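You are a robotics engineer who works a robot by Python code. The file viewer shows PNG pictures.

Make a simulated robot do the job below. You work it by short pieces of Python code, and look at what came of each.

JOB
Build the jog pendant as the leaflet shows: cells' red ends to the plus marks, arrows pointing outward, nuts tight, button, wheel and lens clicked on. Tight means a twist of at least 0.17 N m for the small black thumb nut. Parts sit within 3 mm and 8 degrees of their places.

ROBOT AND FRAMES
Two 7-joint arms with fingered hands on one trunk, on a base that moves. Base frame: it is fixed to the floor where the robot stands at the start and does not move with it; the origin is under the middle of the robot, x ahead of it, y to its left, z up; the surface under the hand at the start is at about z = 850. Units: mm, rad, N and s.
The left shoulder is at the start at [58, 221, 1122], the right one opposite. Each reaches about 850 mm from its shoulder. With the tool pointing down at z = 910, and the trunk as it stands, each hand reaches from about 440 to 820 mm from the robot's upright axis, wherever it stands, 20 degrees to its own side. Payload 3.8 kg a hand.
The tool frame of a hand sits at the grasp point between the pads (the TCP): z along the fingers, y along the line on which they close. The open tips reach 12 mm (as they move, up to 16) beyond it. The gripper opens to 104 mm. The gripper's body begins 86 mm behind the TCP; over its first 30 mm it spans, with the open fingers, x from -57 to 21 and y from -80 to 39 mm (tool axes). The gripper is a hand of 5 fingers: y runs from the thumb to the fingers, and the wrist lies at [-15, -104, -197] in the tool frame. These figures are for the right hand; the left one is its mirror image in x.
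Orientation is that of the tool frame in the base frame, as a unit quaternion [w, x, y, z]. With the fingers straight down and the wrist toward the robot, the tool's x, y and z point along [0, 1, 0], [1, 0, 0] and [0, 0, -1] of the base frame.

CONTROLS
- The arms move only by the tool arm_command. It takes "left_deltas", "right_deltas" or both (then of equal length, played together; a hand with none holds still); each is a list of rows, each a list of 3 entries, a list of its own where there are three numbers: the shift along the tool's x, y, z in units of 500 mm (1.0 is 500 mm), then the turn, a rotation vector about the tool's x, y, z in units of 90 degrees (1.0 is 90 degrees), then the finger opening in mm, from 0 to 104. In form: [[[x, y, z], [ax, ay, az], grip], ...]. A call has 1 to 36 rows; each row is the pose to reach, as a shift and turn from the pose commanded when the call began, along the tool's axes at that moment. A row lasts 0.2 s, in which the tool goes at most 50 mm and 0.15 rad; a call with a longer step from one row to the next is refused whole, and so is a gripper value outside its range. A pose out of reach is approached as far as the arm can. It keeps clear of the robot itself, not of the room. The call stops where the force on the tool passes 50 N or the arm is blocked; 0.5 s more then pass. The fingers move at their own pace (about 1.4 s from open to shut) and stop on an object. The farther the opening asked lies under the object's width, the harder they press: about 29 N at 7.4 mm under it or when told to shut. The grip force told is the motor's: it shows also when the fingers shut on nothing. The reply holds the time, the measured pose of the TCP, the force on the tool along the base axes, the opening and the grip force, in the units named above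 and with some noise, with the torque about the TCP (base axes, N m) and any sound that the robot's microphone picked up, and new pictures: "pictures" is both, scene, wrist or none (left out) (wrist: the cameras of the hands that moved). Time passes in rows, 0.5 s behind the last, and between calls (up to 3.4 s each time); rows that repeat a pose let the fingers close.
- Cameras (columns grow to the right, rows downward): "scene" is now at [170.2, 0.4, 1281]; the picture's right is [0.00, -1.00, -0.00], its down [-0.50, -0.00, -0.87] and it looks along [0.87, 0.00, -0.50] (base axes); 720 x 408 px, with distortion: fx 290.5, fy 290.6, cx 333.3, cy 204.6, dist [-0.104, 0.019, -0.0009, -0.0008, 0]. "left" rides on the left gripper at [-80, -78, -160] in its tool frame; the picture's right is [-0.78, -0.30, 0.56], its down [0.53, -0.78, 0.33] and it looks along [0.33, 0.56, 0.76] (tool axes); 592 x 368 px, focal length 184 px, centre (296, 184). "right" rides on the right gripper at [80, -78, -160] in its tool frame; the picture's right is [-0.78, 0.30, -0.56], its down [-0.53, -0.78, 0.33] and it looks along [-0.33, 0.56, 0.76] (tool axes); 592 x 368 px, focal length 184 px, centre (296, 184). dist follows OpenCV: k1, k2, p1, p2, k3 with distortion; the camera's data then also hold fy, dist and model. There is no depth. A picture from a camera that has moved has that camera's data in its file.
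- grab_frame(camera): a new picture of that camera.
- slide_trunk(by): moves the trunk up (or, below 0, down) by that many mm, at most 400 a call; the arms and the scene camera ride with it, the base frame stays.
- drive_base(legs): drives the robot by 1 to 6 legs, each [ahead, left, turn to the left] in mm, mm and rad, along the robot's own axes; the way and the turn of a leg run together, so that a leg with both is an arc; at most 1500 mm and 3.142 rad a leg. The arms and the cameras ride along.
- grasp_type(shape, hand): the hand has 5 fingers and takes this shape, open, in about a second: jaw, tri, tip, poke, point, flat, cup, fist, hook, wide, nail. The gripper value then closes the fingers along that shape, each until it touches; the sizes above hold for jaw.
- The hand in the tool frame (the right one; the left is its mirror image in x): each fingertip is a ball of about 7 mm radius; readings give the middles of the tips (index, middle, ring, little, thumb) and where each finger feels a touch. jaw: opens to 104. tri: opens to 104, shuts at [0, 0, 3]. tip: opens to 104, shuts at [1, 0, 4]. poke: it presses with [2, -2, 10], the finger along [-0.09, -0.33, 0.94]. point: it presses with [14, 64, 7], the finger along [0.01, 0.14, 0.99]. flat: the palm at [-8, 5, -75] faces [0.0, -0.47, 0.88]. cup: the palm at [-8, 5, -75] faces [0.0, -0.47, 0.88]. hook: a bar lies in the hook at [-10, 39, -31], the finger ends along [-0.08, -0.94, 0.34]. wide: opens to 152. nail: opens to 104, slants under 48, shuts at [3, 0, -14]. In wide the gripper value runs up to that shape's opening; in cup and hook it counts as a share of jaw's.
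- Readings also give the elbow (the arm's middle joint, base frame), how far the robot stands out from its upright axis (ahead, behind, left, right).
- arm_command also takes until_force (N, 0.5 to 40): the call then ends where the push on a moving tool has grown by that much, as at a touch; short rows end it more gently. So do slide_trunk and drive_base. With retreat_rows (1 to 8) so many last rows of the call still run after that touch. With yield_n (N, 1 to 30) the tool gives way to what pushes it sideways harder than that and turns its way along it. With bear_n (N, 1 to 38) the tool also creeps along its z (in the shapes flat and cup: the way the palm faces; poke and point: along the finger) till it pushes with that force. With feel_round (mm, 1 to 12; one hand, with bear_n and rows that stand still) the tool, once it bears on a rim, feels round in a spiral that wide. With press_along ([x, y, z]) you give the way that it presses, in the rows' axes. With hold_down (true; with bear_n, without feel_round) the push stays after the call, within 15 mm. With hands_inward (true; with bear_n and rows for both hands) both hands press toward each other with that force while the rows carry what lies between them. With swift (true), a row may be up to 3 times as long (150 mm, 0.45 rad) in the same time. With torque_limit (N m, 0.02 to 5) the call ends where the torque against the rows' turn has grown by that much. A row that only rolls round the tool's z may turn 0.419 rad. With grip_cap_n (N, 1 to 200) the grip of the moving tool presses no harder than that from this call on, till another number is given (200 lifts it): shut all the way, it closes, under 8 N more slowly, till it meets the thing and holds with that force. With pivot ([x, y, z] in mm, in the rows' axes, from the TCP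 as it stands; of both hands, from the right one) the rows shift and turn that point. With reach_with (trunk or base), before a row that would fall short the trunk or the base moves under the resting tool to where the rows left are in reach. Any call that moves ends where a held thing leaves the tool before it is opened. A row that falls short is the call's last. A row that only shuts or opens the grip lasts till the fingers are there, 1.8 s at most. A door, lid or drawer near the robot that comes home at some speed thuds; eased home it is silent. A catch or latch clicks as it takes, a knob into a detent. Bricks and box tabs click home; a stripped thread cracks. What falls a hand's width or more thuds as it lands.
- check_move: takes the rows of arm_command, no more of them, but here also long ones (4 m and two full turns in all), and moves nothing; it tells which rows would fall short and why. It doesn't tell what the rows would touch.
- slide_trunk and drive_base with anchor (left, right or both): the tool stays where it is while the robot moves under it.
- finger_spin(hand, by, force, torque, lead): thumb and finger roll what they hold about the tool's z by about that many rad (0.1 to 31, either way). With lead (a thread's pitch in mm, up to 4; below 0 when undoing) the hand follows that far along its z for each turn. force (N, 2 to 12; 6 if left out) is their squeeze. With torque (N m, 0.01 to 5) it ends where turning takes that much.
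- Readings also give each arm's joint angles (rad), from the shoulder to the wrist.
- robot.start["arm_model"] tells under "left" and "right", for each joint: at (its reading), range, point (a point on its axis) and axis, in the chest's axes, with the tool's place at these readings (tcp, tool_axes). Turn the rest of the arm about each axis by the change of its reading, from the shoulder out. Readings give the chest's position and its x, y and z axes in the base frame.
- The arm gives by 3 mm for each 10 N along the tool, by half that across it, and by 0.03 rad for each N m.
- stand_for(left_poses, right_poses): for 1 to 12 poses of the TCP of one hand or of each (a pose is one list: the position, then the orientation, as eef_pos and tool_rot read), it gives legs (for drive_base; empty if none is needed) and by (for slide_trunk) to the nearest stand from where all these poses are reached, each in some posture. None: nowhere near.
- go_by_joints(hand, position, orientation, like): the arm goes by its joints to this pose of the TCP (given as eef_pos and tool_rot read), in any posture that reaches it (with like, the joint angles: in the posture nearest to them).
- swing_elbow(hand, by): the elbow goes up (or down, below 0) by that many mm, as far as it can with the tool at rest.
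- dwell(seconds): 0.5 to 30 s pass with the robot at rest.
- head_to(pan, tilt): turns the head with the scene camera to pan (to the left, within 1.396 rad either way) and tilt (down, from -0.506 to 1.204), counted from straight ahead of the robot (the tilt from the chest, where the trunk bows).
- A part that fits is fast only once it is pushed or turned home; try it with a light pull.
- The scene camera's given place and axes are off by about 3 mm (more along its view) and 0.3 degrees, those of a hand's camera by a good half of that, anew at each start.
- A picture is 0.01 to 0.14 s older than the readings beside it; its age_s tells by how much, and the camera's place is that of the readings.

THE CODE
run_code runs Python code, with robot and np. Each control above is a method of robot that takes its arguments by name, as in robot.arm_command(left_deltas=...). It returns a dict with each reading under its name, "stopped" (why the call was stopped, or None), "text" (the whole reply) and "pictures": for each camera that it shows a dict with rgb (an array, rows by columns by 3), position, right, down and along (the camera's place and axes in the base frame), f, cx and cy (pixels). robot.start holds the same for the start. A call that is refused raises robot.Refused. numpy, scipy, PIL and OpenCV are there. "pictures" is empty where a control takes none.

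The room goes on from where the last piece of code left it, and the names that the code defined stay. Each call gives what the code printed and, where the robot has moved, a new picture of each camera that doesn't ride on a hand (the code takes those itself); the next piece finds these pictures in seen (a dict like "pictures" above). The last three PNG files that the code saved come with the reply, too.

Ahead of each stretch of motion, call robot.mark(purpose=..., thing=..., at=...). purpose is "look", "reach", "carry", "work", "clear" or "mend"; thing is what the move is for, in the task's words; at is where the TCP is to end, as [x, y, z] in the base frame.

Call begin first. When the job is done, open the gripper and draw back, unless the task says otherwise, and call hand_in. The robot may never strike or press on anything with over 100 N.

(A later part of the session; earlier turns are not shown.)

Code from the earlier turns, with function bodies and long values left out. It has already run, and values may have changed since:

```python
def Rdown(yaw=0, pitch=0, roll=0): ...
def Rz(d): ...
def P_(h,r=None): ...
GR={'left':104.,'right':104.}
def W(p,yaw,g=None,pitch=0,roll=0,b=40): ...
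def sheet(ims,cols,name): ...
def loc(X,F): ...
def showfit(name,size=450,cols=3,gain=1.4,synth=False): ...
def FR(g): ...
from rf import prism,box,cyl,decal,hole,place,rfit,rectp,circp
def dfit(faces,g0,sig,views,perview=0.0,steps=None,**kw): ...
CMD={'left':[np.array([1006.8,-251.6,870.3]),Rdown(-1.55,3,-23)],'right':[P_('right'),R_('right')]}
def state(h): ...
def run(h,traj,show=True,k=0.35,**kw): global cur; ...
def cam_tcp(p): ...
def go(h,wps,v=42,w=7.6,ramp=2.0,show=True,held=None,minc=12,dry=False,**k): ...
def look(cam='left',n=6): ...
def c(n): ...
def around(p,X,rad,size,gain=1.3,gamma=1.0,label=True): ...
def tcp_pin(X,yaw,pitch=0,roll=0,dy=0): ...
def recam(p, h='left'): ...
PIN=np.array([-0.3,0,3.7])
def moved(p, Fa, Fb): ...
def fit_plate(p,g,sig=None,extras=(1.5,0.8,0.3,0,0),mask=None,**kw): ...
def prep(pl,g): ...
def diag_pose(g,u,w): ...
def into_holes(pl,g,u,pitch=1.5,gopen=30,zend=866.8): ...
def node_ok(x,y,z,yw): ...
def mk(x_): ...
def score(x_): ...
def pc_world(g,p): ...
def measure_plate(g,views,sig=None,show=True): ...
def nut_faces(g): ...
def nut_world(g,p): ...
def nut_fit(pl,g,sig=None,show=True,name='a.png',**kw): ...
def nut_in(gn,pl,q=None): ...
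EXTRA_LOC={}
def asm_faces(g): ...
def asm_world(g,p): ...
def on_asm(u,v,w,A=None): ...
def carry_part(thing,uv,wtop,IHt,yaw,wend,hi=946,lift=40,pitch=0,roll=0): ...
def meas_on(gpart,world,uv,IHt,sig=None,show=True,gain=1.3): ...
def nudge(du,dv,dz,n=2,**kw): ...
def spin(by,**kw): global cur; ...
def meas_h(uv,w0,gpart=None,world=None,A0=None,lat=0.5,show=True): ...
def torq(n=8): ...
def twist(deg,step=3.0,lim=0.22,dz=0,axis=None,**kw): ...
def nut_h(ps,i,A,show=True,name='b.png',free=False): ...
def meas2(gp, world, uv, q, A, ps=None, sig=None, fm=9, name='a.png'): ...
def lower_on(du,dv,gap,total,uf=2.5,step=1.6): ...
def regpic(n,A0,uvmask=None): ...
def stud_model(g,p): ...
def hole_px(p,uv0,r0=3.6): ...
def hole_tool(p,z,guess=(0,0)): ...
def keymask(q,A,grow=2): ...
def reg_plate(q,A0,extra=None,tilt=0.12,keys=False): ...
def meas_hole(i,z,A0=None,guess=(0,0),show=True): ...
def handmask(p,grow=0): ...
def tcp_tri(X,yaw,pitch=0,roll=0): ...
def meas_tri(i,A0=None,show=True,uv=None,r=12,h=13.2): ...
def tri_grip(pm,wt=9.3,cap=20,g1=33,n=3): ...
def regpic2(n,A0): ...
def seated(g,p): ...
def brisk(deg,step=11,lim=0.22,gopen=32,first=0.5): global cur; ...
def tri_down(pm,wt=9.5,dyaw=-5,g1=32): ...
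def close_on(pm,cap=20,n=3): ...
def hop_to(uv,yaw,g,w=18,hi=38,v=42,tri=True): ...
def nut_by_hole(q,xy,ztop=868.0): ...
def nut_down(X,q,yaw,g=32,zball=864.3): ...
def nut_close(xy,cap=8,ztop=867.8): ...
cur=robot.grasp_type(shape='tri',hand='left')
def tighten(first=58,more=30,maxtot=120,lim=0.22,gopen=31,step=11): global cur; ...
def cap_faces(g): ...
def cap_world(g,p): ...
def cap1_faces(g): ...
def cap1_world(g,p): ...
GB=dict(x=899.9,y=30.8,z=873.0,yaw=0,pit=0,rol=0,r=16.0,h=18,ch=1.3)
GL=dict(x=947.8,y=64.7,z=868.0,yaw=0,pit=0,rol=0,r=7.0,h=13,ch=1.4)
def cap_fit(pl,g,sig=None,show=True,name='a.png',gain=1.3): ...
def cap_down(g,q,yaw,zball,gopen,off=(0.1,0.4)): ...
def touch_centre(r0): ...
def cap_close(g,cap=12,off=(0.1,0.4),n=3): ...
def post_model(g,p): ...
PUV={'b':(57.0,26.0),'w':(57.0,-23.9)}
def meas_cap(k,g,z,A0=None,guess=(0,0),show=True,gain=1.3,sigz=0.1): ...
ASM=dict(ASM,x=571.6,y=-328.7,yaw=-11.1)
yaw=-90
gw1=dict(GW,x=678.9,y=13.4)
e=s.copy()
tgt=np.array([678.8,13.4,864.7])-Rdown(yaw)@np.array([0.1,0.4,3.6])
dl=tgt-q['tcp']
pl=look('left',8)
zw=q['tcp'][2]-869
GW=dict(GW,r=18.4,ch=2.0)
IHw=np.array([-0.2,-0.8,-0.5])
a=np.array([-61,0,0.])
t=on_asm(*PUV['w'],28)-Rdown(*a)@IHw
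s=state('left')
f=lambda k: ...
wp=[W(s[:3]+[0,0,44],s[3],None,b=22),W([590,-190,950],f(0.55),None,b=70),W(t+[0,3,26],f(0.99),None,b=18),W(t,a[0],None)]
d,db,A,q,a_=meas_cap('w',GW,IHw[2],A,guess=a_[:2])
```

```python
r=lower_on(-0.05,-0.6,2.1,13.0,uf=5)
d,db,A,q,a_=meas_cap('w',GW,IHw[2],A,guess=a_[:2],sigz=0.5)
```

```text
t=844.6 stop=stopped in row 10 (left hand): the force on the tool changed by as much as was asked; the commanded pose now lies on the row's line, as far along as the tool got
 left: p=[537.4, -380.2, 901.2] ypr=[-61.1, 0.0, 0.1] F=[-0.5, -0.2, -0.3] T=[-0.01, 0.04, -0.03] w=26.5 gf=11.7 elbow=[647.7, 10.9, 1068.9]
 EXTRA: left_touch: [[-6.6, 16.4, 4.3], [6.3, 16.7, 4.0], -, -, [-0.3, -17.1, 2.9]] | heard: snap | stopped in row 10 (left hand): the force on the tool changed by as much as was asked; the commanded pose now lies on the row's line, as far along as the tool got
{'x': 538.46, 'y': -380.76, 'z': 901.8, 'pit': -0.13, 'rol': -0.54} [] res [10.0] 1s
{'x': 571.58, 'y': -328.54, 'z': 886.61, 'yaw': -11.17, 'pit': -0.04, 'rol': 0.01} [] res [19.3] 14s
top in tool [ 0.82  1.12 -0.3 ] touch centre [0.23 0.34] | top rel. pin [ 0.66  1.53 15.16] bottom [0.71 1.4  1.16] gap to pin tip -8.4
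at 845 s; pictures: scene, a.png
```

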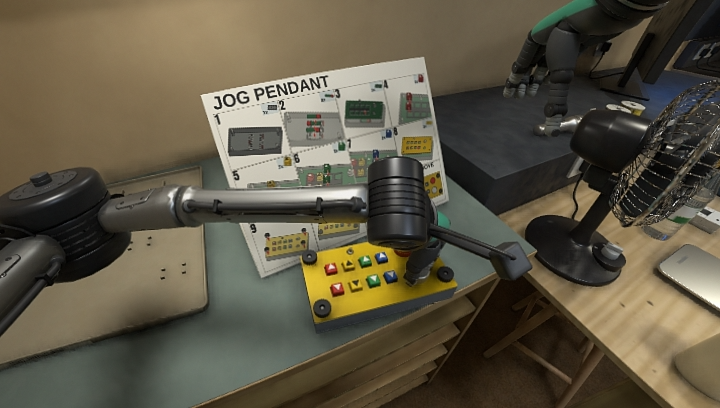

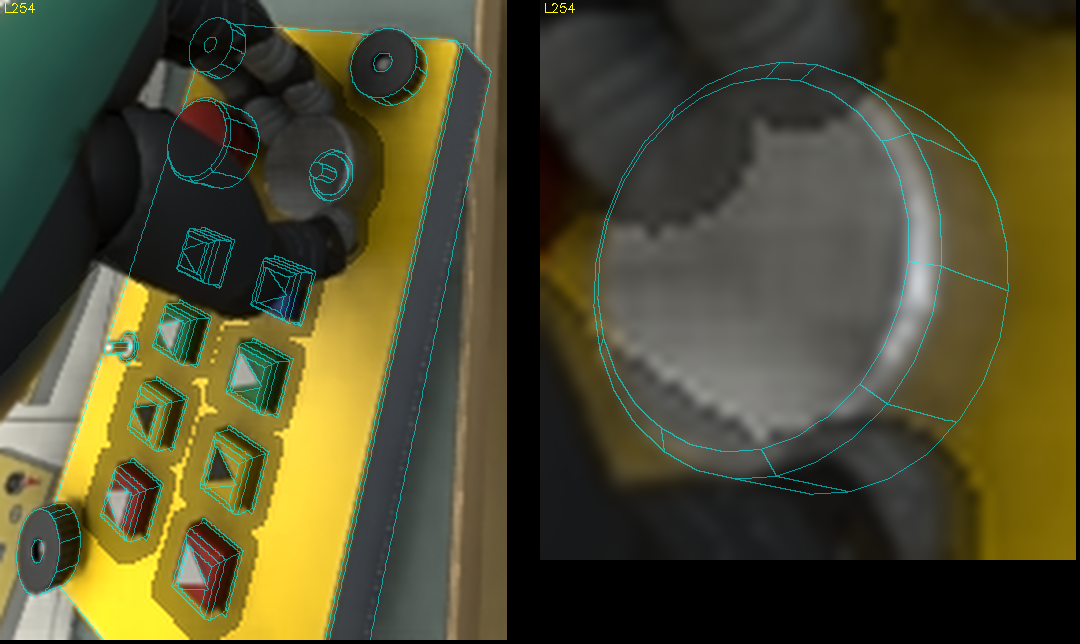

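```python
robot.mark(purpose='work',thing='grey wheel, press home and try with a light pull',at=(P_('left')-[0,0,1]).round(1).tolist())
s=state('left'); e=s.copy(); e[2]-=6.5
r=run('left',np.array([s+(e-s)*k for k in (0.35,0.7,1,1,1)]),k=0.1); zp=P_('left')[2]
d,db,A,q,a_=meas_cap('w',GW,-1.5,A,guess=a_[:2]-0.6,sigz=1.0)
```

```text
t=845.7 stop=None
 left: p=[536.2, -381.1, 900.0] ypr=[-61.2, 0.3, 0.1] F=[0.5, -0.6, 8.2] T=[-0.04, -0.06, -0.07] w=27.0 gf=12.0 elbow=[650.4, 11.6, 1067.1]
 EXTRA: left_mean force: [-0.34, -0.46, 8.02] | left_touch: [[-6.9, 15.8, 4.2], [7.4, 16.2, 3.5], -, -, [0.5, -18.8, 2.3]] | right_mean force: [0.18, 0.07, -0.01]
{'x': 537.84, 'y': -381.28, 'z': 901.63, 'pit': 0.71, 'rol': -0.47} [] res [9.8] 1s
{'x': 571.07, 'y': -328.86, 'z': 887.0, 'yaw': -11.19, 'pit': 0.0, 'rol': 0.05} [] res [19.1] 17s
top in tool [ 1.26  1.08 -1.53] touch centre [ 0.72 -0.66] | top rel. pin [ 0.87  1.48 14.66] bottom [0.72 1.32 0.66] gap to pin tip -8.9
at 846 s; pictures: scene, a.png
```

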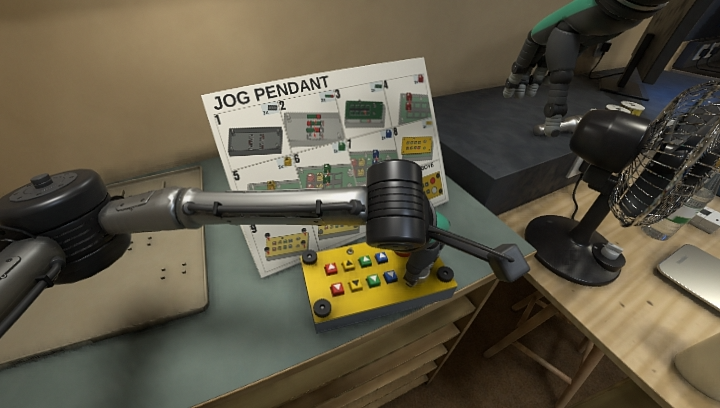

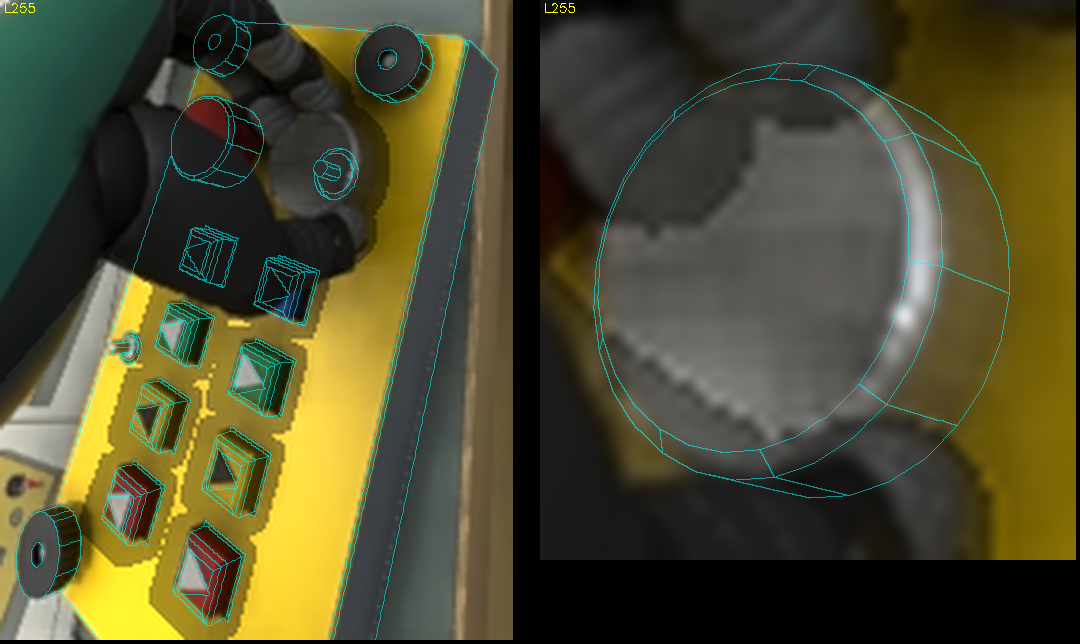

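```python
s=state('left'); e=s.copy(); e[2]+=8.3
r=run('left',np.array([s+(e-s)*k for k in (0.4,0.75,1,1,1)]),k=0.1)
d,db,A,q,a_=meas_cap('w',GW,-0.5,A,guess=a_[:2],sigz=1.0)
```

```text
t=846.8 stop=None
 left: p=[537.1, -380.7, 903.3] ypr=[-61.0, -0.1, 0.0] F=[0.1, -0.3, -1.5] T=[0.0, -0.02, -0.04] w=26.4 gf=12.3 elbow=[650.5, 8.5, 1068.3]
 EXTRA: left_mean force: [-0.28, 0.05, -2.03] | left_touch: [[-7.0, 16.3, 2.4], [6.9, 15.8, 2.2], -, -, [-1.0, -17.8, 3.1]] | right_mean force: [0.21, 0.08, 0.39]
{'x': 538.99, 'y': -381.11, 'z': 902.58, 'pit': 0.66, 'rol': -0.6} [] res [10.1] 1s
{'x': 571.16, 'y': -329.18, 'z': 887.01, 'yaw': -11.2, 'pit': -0.04, 'rol': 0.0} [] res [19.7] 16s
top in tool [1.36 1.17 0.51] touch centre [-0.63 -0.16] | top rel. pin [ 0.2   2.43 15.53] bottom [0.06 2.25 1.53] gap to pin tip -8.1
at 847 s; pictures: scene, a.png
```

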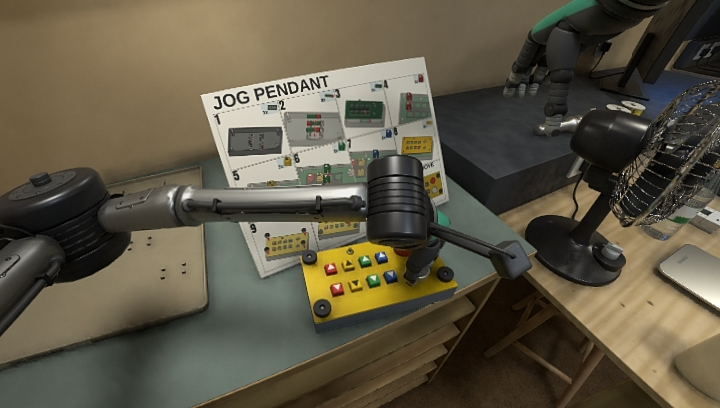

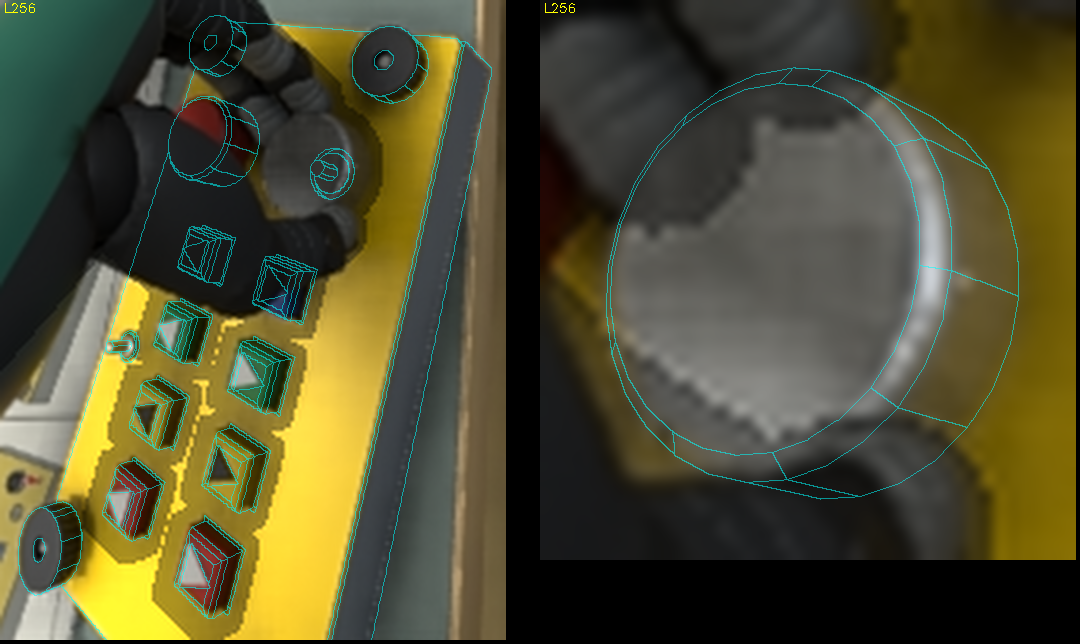

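```python
s=state('left'); e=s.copy(); e[2]-=6.5
r=run('left',np.array([s+(e-s)*k for k in (0.4,0.75,1,1)]),k=0.1)
d,db,A,q,a_=meas_cap('w',GW,-1.2,A,guess=a_[:2],sigz=1.0)
s=state('left'); e=s.copy(); e[2]+=4.3; e2=e.copy(); e2[6]=45
robot.mark(purpose='clear',thing='grey wheel',at=(e[:3]+[0,0,32]).round(1).tolist())
r=run('left',np.array([(s+e)/2,e,e2]),k=0.8)
pl=look('left',10); q=recam(pl)
X=on_asm(*PUV['w'],16,A); gp=dict(GW,x=X[0],y=X[1],z=X[2]); A=reg_plate(q,A,cap1_world(gp,q),tilt=0.08)
X=on_asm(*PUV['w'],16,A); gp=dict(GW,x=X[0],y=X[1],z=X[2])
gp=dfit(cap1_world,gp,dict(x=.3,y=.3,z=3,r=.4),[q],masks={q['name']:handmask(pl,0.2)},extras=(1.5,1,0.5,0,0),ss=5); print(loc(FR(gp)[0],FR(A))-[*PUV['w'],0]); showfit('b.png',560,1,1.3)
```

```text
t=847.7 stop=None
 left: p=[538.7, -381.4, 898.9] ypr=[-61.0, 0.3, 0.2] F=[-0.7, 1.1, 4.8] T=[-0.01, -0.03, -0.06] w=26.8 gf=11.7 elbow=[648.7, 8.9, 1065.9]
 EXTRA: left_touch: [[-6.5, 16.1, 3.5], [6.4, 15.3, 3.1], -, -, [-1.1, -17.8, 2.8]]
{'x': 540.15, 'y': -381.34, 'z': 898.68, 'pit': 0.62, 'rol': -0.23} [] res [10.0] 1s
{'x': 571.67, 'y': -328.8, 'z': 885.69, 'yaw': -11.12, 'pit': -0.09, 'rol': -0.04} [] res [19.0] 15s
top in tool [ 1.83  1.52 -0.16] touch centre [-1.05 -0.41] | top rel. pin [ 0.66  3.09 12.87] bottom [ 0.49  3.02 -1.12] gap to pin tip -10.7
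t=849.6 stop=None
 left: p=[538.0, -380.1, 901.5] ypr=[-61.0, -0.2, 0.3] F=[-0.5, -0.3, 0.1] T=[0.02, 0.03, -0.01] w=44.4 gf=0.1 elbow=[648.0, 8.1, 1070.1]
{'x': 571.57, 'y': -328.16, 'z': 887.16, 'yaw': -11.14, 'pit': -0.11, 'rol': 0.1} [] res [20.8] 16s
{'x': 537.18, 'y': -380.02, 'z': 904.5, 'r': 17.78} [] res [10.7] 1s
[ 0.56  0.21 17.28]
at 850 s; pictures: scene, a.png, b.png
```

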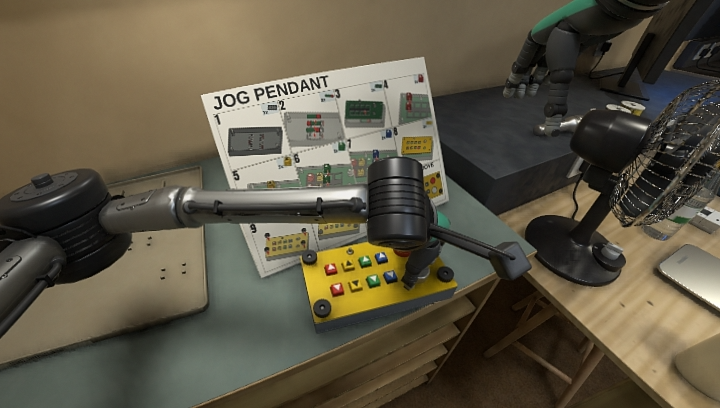

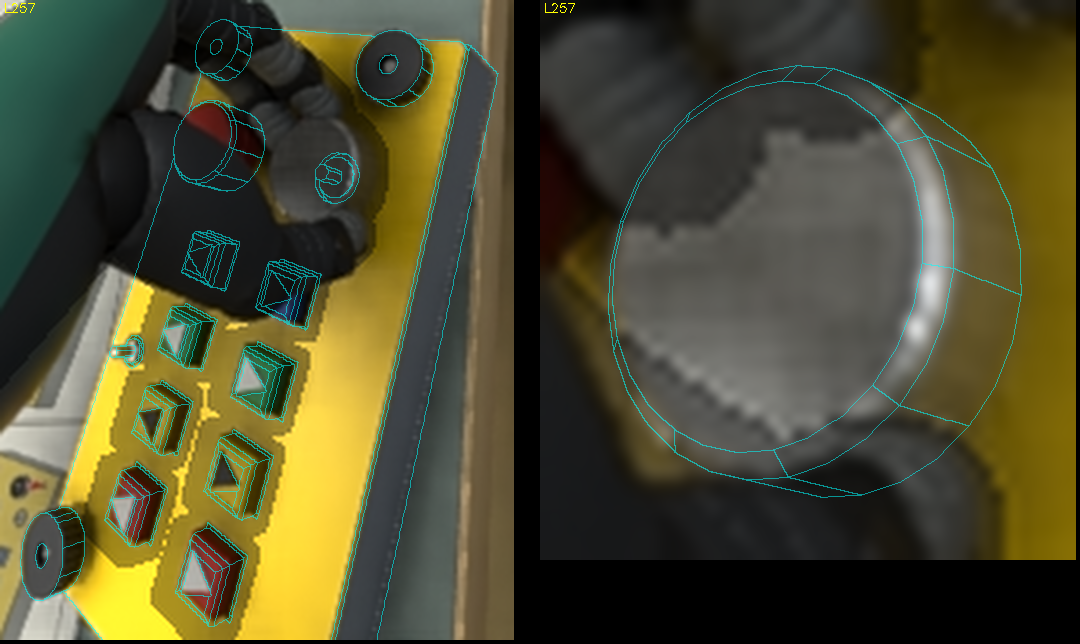

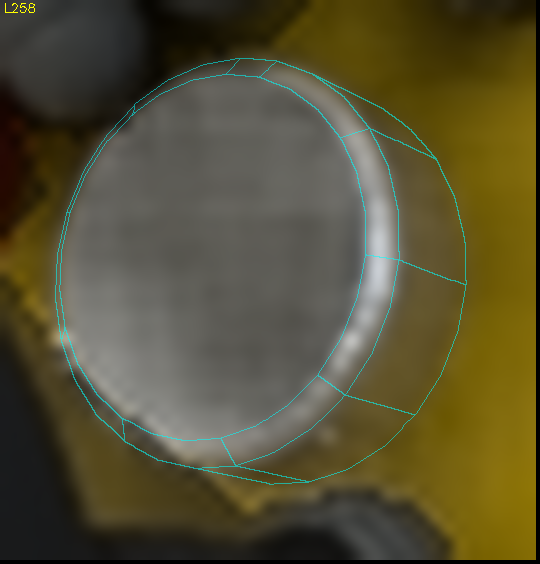

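```python
print(PIN, state('left'), P_('left'))
print(cur['left_joint angles'])
```

```text
[-0.3  0.   3.7] [ 537.85 -380.23  901.46  -61.04   -0.15    0.23   45.  ] [ 538.  -380.1  901.5]
[1.538, 0.384, -1.457, 2.0, 0.843, -1.374, 1.094]
at 850 s; pictures: none, as the robot has not moved
```

```python
ps=look('scene',6)
from PIL import Image
im=Image.fromarray(np.clip(ps['rgb'],0,255).astype(np.uint8)).resize((1440,816),Image.LANCZOS); im.save('a.png')
print({k:(np.round(v,3) if k!='rgb' and not isinstance(v,(str,dict)) else None) for k,v in ps.items() if k in('position','along')})
```

```text
{'position': array([ 353.17, -156.9 , 1260.15]), 'along': array([ 0.69, -0.32, -0.66])}
at 850 s; pictures: a.png
```

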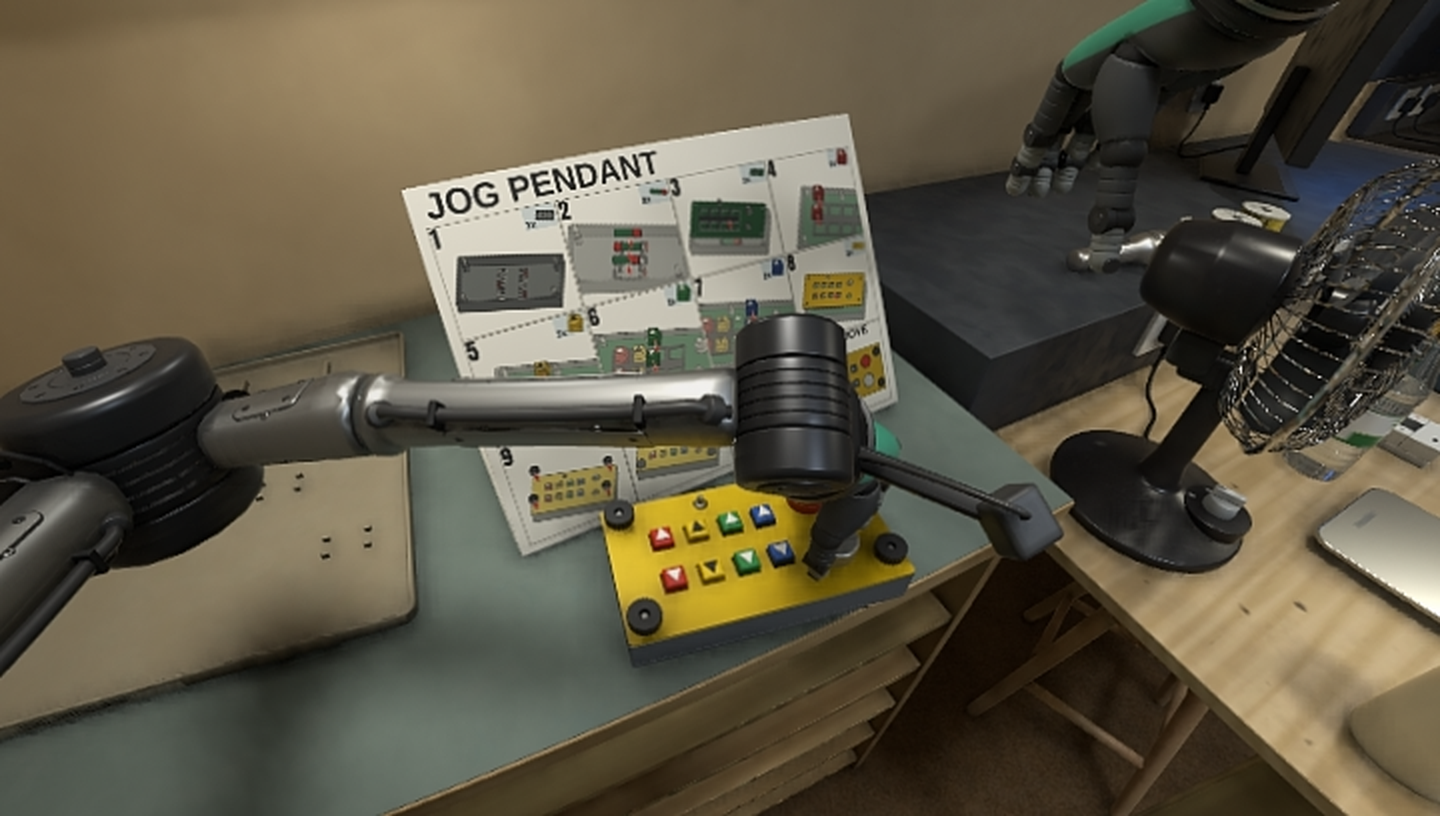

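```python
s=state('left')
r=go('left',[W(s[:3]+[0,0,34],s[3],None,s[4],s[5])],v=24)
robot.mark(purpose='reach',thing='orange lens',at=[948,65,868])
cur=robot.grasp_type(shape='tip',hand='left'); GR['left']=104.0
print(cur['stopped'],cur['left_force'],cur['left_fingertips'])
gn_=None
EXTRA_LOC_keys=list(EXTRA_LOC.keys()) if isinstance(EXTRA_LOC,dict) else type(EXTRA_LOC); print(EXTRA_LOC_keys)
yawL=-8
pH=tcp_pin([GL['x'],GL['y'],864.3+24],yawL)
s=state('left')
wp=[W([596,-205,950],-50,36,b=60),W([705,-62,950],-36,34,b=70),W([850,20,946],-17,34,b=80),W(pH+[-6,-3,22],yawL-1,34,b=22),W(pH,yawL,34)]
tr=go('left',wp,dry=True)
```

```text
t=851.0 stop=None
 left: p=[538.1, -381.4, 937.0] ypr=[-61.0, -0.1, 0.3] F=[0.4, -0.4, 0.3] T=[0.0, -0.06, 0.0] w=44.4 gf=0.2 elbow=[652.9, 6.7, 1083.8]
None [-0.2, 0.7, -0.3] [[-1.1, 59.0, 1.7], [9.7, -3.7, -43.7], [24.6, -6.6, -55.3], [36.8, -8.0, -61.5], [0.0, -58.0, 2.2]]
['s0', 's2', 's1', 's3', 'b']
clear leaf-hand,leaf-arm,back,left [ 31. 144. 110.  94.] held [] elbow zmin 1081.0 end [ 578.  285. 1104.] rows 18 every row is in reach
at 852 s; pictures: scene
```

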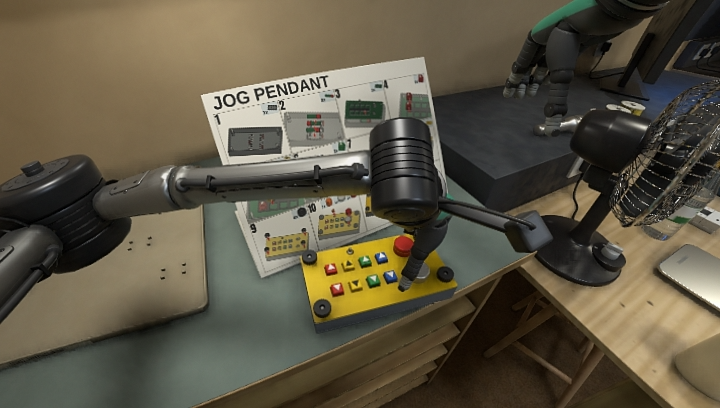

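```python
r=go('left',wp)
pl=look('left',8)
gL,qL,aL=cap_fit(pl,GL)
print(gL, cur['left_fingertips'])
```

```text
t=856.3 stop=None
 left: p=[945.6, 64.7, 887.7] ypr=[-8.0, -0.2, -0.6] F=[0.4, -0.1, 0.1] T=[0.0, 0.0, -0.01] w=34.5 gf=0.2 elbow=[577.8, 286.2, 1107.3]
{'x': 946.37, 'y': 64.69, 'z': 868.13} [] res [10.1] 0s
top in tool [ 0.25  0.86 19.15]
{'x': 946.3737380558814, 'y': 64.68745301626377, 'z': 868.1289267248343, 'yaw': 0, 'pit': 0, 'rol': 0, 'r': 7.0, 'h': 13, 'ch': 1.4} [[0.5, 23.8, 4.2], [8.5, -4.1, -47.4], [24.6, -6.6, -55.3], [35.7, -8.7, -62.0], [0.4, -25.0, 2.5]]
at 856 s; pictures: scene, a.png
```

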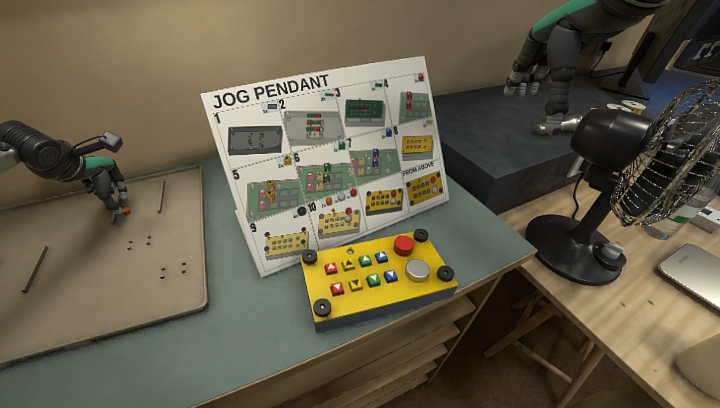

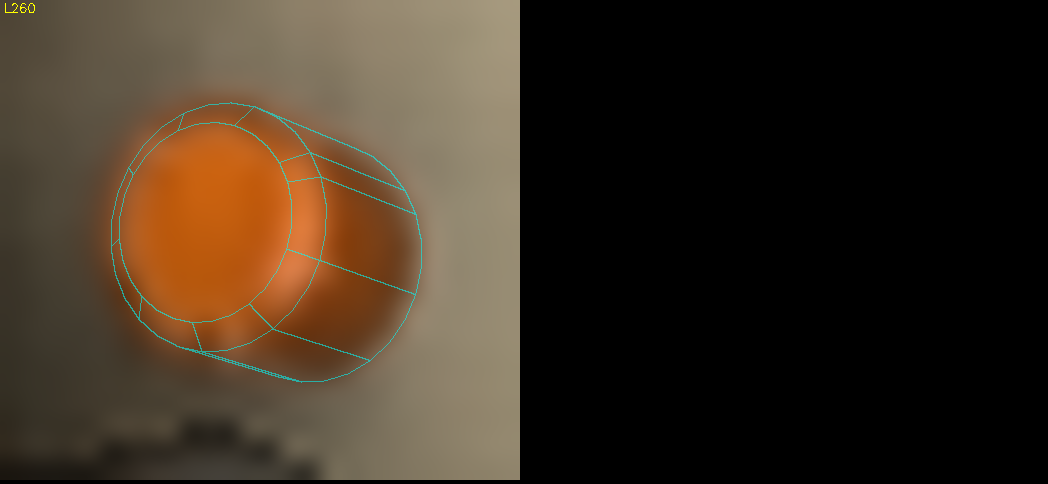

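```python
ps=look('scene',12)
print(GB,GW)
im=Image.fromarray(np.clip(ps['rgb'],0,255).astype(np.uint8)).crop((290,215,470,340)).resize((1440,1000),Image.BICUBIC); im.save('a.png')
```

```text
{'x': 899.9, 'y': 30.8, 'z': 873.0, 'yaw': 0, 'pit': 0, 'rol': 0, 'r': 16.0, 'h': 18, 'ch': 1.3} {'x': 678.5, 'y': 13.3, 'z': 869.0, 'yaw': 0, 'pit': 0, 'rol': 0, 'r': 18.4, 'h': 14, 'ch': 2.0}
at 856 s; pictures: a.png
```

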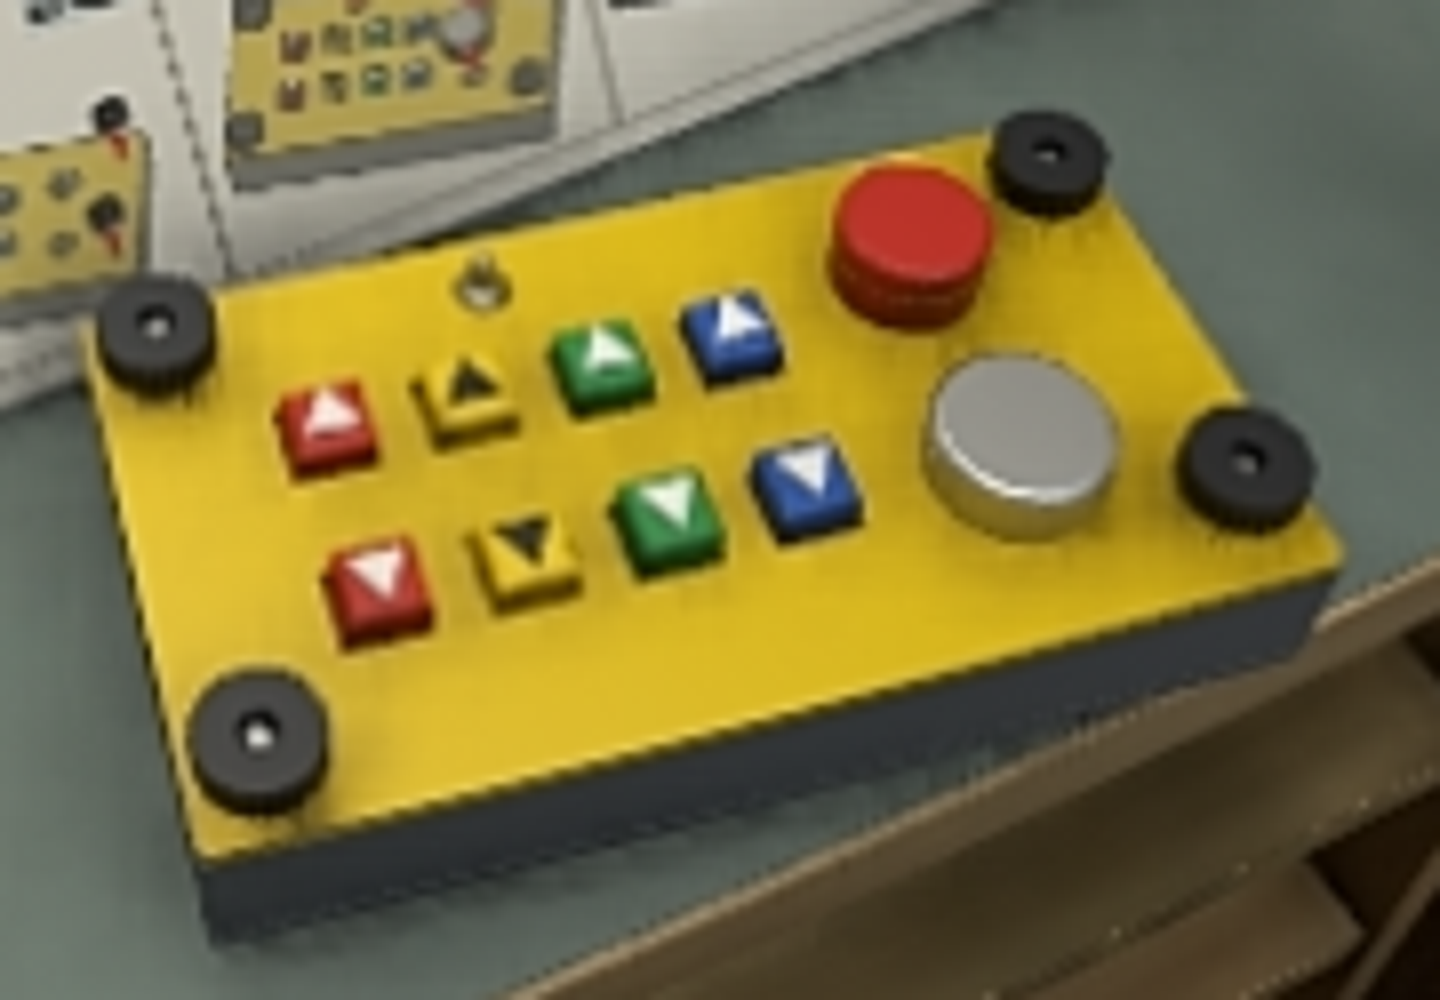

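```python
nS=ps['name']; print(nS)
gWp=dict(GW,x=0,y=0,z=0)
EXTRA_LOC['w']=[(v,m+'W',g_+'W',e_) for v,m,g_,e_ in place(cap1_faces(GW),(np.array([*PUV['w'],16.5]),np.eye(3)))]
print(EXTRA_LOC['b'][0][1:], EXTRA_LOC['w'][0][1:])
Af=reg_plate(c(nS),ASM,None,tilt=0.08,keys=True); showfit('b.png',1100,1,1.2)
qS=moved(c(nS),FR(Af),(np.zeros(3),np.eye(3)))
ims=[]
for k,G,z0 in (('b',GB,19.5),('w',GW,16.5)):
    g=dict(G,x=PUV[k][0],y=PUV[k][1],z=z0)
    g=dfit(cap1_world,g,dict(x=0.25,y=0.25,z=2,h=2,r=0.5),[qS],extras=(1.5,1,0.5,0,0),ss=6)
    m_,x_,Vs_=dfit.last; ims.append(Vs_[0].show(m_(x_,Vs_[0].p),600,1.2,False))
    print(k,{a:round(b,2) for a,b in g.items()})
sheet(ims,2,'a.png')
```

```text
S261
('sideB', 'sdtB', None) ('sideW', 'sdtW', None)
{'x': 571.42, 'y': -328.21, 'z': 888.05, 'yaw': -10.9, 'pit': 0.16, 'rol': 0.15} [] res [20.1] 13s
{'x': 56.77, 'y': 26.19, 'z': 19.26, 'h': 17.05, 'r': 15.85} [] res [23.1] 1s
b {'x': 56.77, 'y': 26.19, 'z': 19.26, 'yaw': 0, 'pit': 0, 'rol': 0, 'r': 15.85, 'h': 17.05, 'ch': 1.3}
{'x': 56.92, 'y': -23.77, 'z': 17.68, 'h': 15.33, 'r': 17.88} [] res [15.8] 1s
w {'x': 56.92, 'y': -23.77, 'z': 17.68, 'yaw': 0, 'pit': 0, 'rol': 0, 'r': 17.88, 'h': 15.33, 'ch': 2.0}
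at 856 s; pictures: b.png, a.png
```

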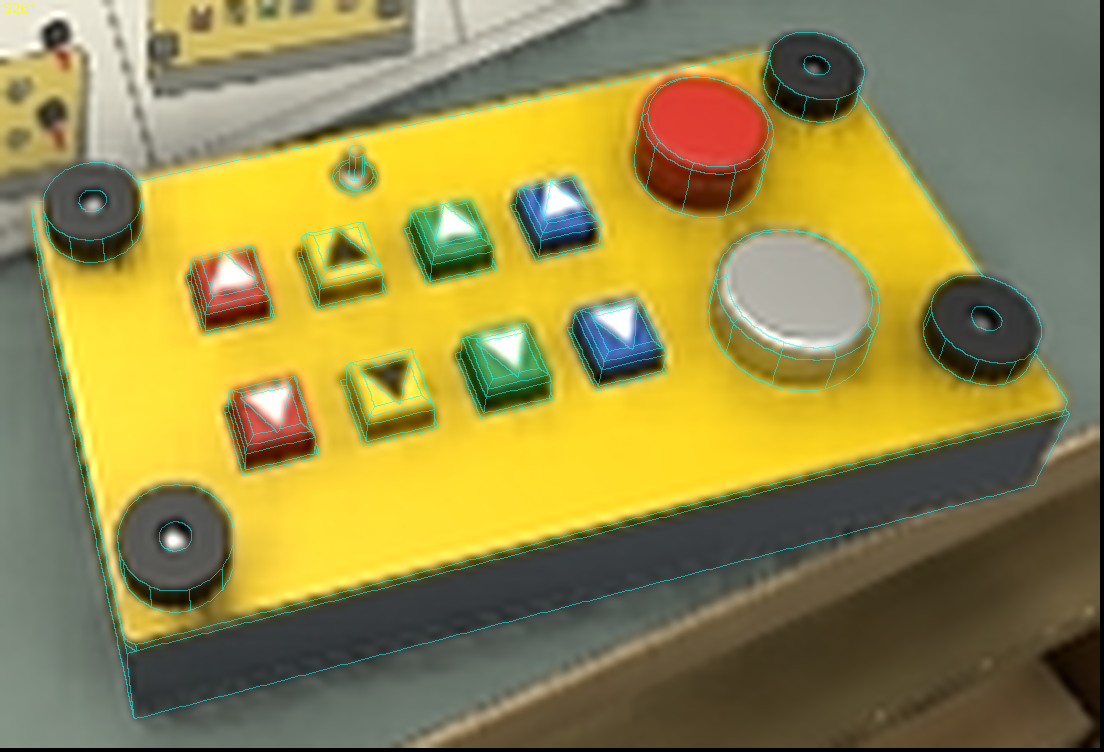

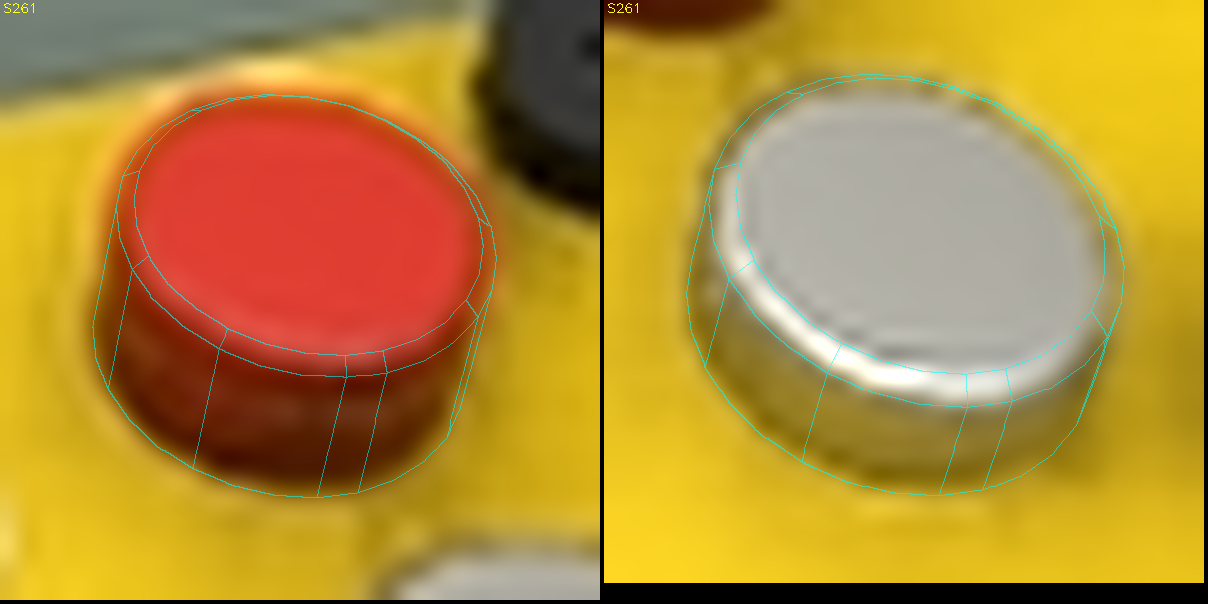

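```python
r=cap_down(gL,qL,yawL,864.7,25,off=(-0.2,-0.4))
pl=look('left',10)
g1,q1,a1=cap_fit(pl,gL)
print(cur['left_fingertips'],cur['left_touch'])
```

```text
t=857.2 stop=None
 left: p=[949.1, 65.3, 867.2] ypr=[-8.1, -0.0, 0.3] F=[-0.2, 0.2, 0.4] T=[0.04, 0.01, 0.05] w=28.5 gf=0.1 elbow=[579.0, 282.3, 1102.0]
{'x': 946.36, 'y': 63.67, 'z': 868.1} [] res [9.7] 0s
top in tool [-1.57 -1.71 -0.18]
Traceback (most recent call last):
  File "code335", line 4, in <module>
    print(cur['left_fingertips'],cur['left_touch'])
                                 ~~~^^^^^^^^^^^^^^
KeyError: 'left_touch'
at 857 s; pictures: scene, a.png
```

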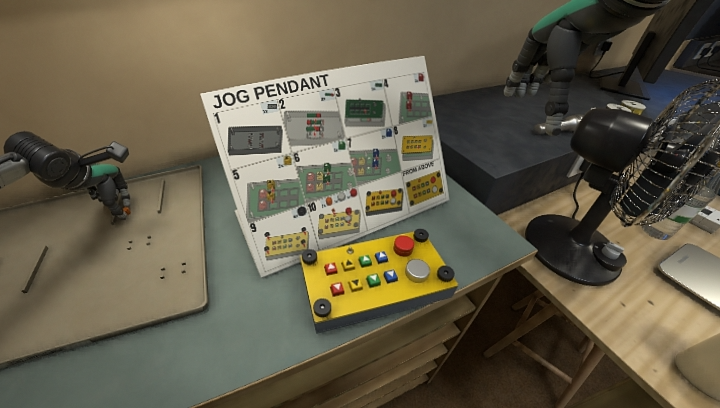

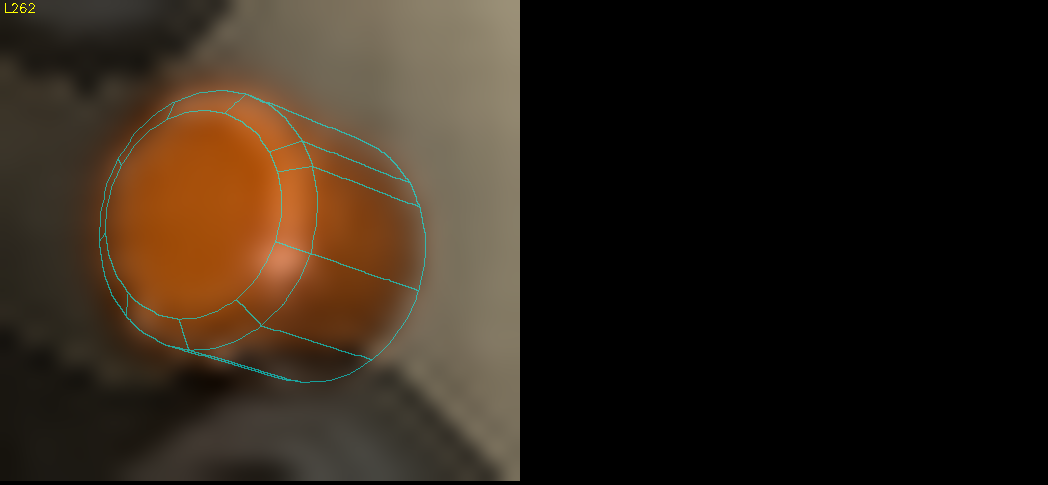

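```python
pl=look('left',12)
g1,q1,a1=cap_fit(pl,g1)
print(q1['tcp'],CMD['left'][0],P_('left'),cam_tcp(pl)[0],cur['left_fingertips'])
o=around(q1,[g1['x'],g1['y'],864],30,900,1.6); Image.fromarray(o).save('b.png')
```

```text
{'x': 946.39, 'y': 63.59, 'z': 868.11} [] res [9.9] 0s
top in tool [-1.63 -1.68 -0.19]
[948.28  64.98 867.93] [947.38  64.99 868.34] [949.1  65.3 867.2] [949.25  64.64 867.85] [[-0.3, 19.1, 3.2], [8.5, -4.1, -47.4], [24.6, -6.6, -55.3], [35.7, -8.7, -62.0], [-0.3, -19.4, 2.7]]
at 857 s; pictures: a.png, b.png
```

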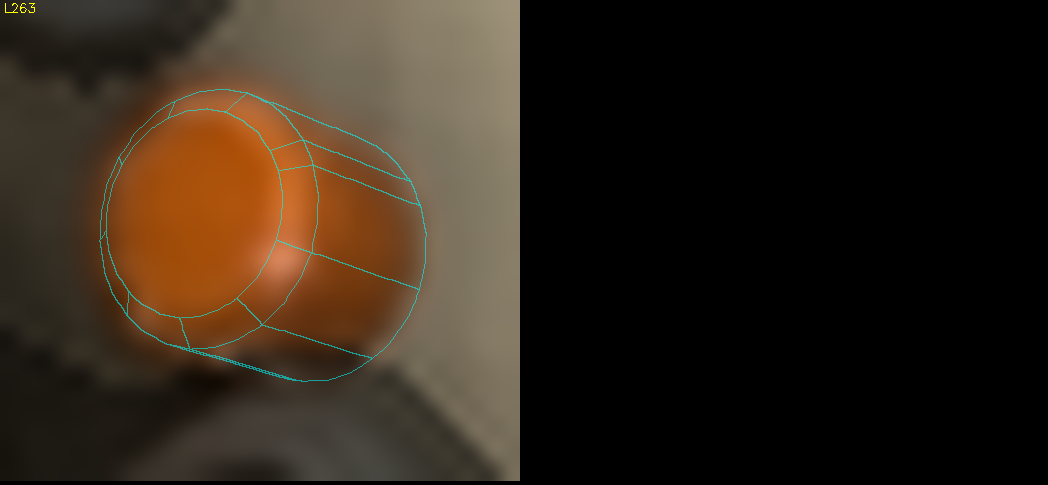

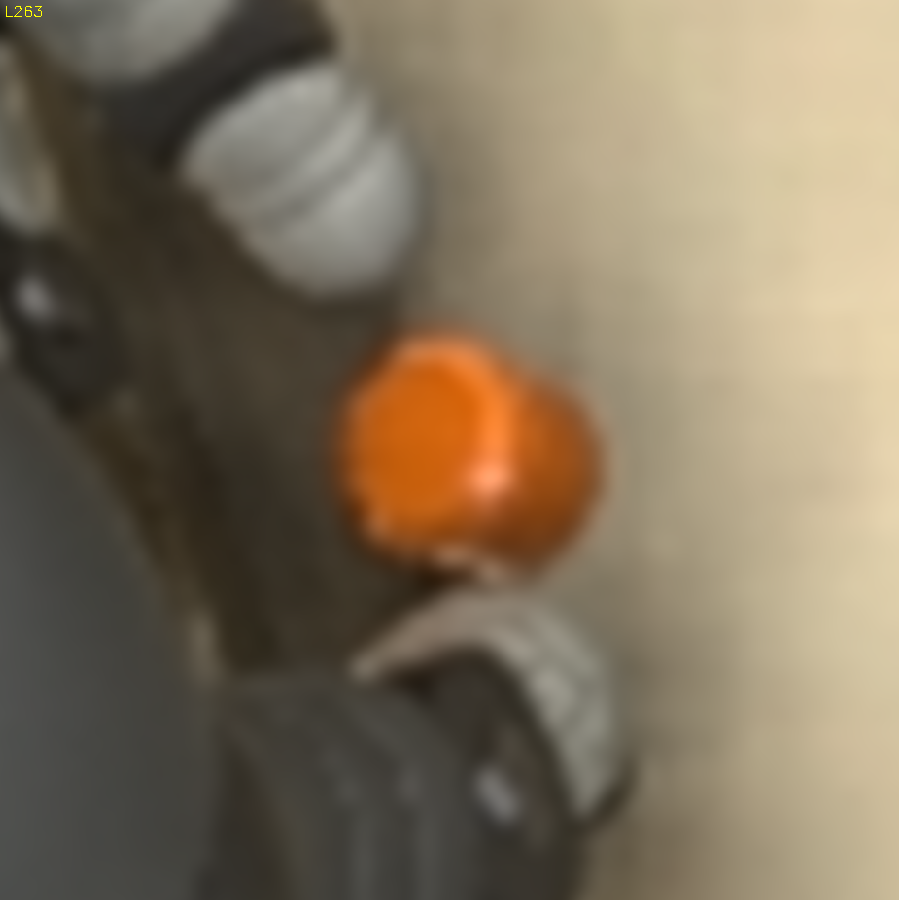

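```python
s=state('left'); e=s.copy(); e[:3]+=q1['Rt']@np.array([-1.15,-0.7,0]); e[2]+=0.2; e[6]=20
r=run('left',np.array([e,e]),k=0.25)
pl=look('left',12)
g1,q1,a1=cap_fit(pl,g1)
print(q1['tcp'],CMD['left'][0],P_('left'),cam_tcp(pl)[0],cur['left_fingertips'],cur.get('left_touch'))
```

```text
t=858.0 stop=None
 left: p=[947.4, 64.8, 868.8] ypr=[-8.1, 0.1, 0.3] F=[-0.3, -0.7, 0.5] T=[-0.03, 0.04, 0.0] w=19.9 gf=0.0 elbow=[581.3, 282.3, 1101.6]
{'x': 946.88, 'y': 63.63, 'z': 868.13} [] res [9.8] 0s
top in tool [-0.75 -0.33  0.66]
[947.31  64.32 868.8 ] [946.75  64.16 868.6 ] [947.4  64.8 868.8] [948.35  64.18 869.19] [[-1.5, 15.2, 3.8], [8.5, -4.1, -47.9], [24.5, -7.3, -55.8], [37.7, -8.0, -61.8], [0.0, -16.2, 3.1]] None
at 858 s; pictures: scene, a.png
```

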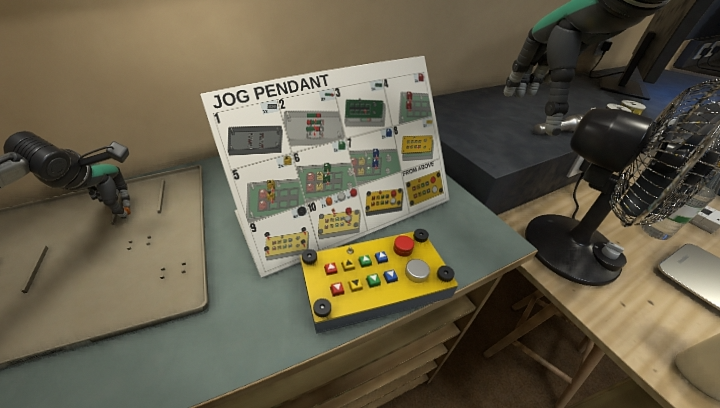

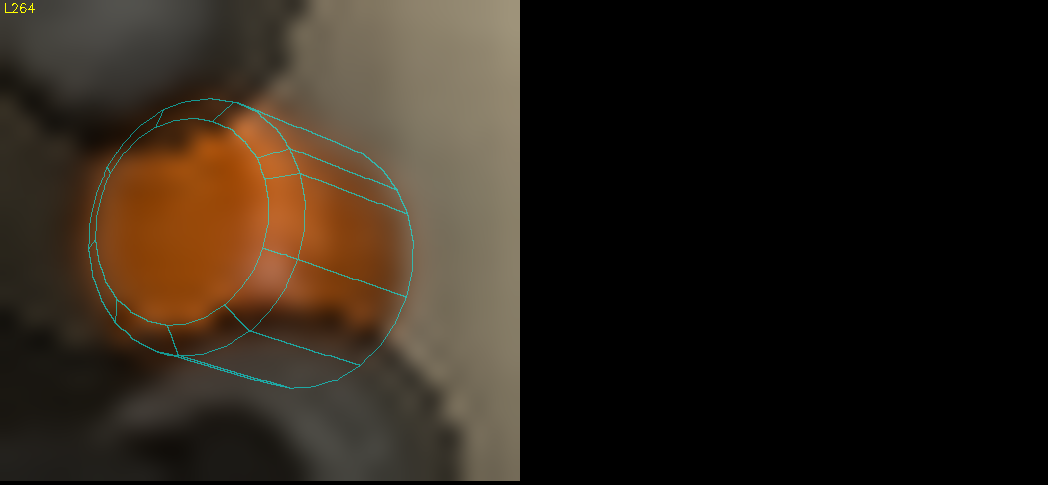

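```python
s=state('left'); e=s.copy(); e[:3]+=q1['Rt']@np.array([-0.2,0,0]); e[2]-=0.4; e[6]=0
r=run('left',np.array([e]*3),grip_cap_n=8,k=0.25)
pl=look('left',12)
g2,q2,a2=cap_fit(pl,dict(g1,z=868.1),sig=dict(x=2.5,y=2.5,z=0.1,pit=1.5,rol=1.5))
print(q2['tcp'],cur['left_fingertips'],cur.get('left_touch'))
```

```text
t=859.7 stop=None
 left: p=[947.7, 64.8, 868.3] ypr=[-8.1, 0.1, 0.3] F=[-0.5, 0.1, 0.0] T=[0.0, -0.03, 0.01] w=8.0 gf=8.5 elbow=[581.3, 282.3, 1101.6]
 EXTRA: left_mean force: [0.11, 0.01, -0.15] | left_touch: [[-0.3, 6.5, 2.8], -, -, -, [-0.9, -7.4, 2.1]] | right_mean force: [-0.06, -0.12, -0.05]
{'x': 948.23, 'y': 63.29, 'z': 868.1, 'pit': 1.27, 'rol': 0.51} [] res [10.6] 1s
top in tool [-0.91  0.82  0.25]
[947.54  64.31 868.36] [[-1.0, 11.1, 3.7], [7.5, -2.5, -54.5], [24.6, -7.3, -64.0], [35.9, -8.1, -67.5], [-0.1, -13.1, 2.7]] [[-0.3, 6.5, 2.8], None, None, None, [-0.9, -7.4, 2.1]]
at 860 s; pictures: scene, a.png
```

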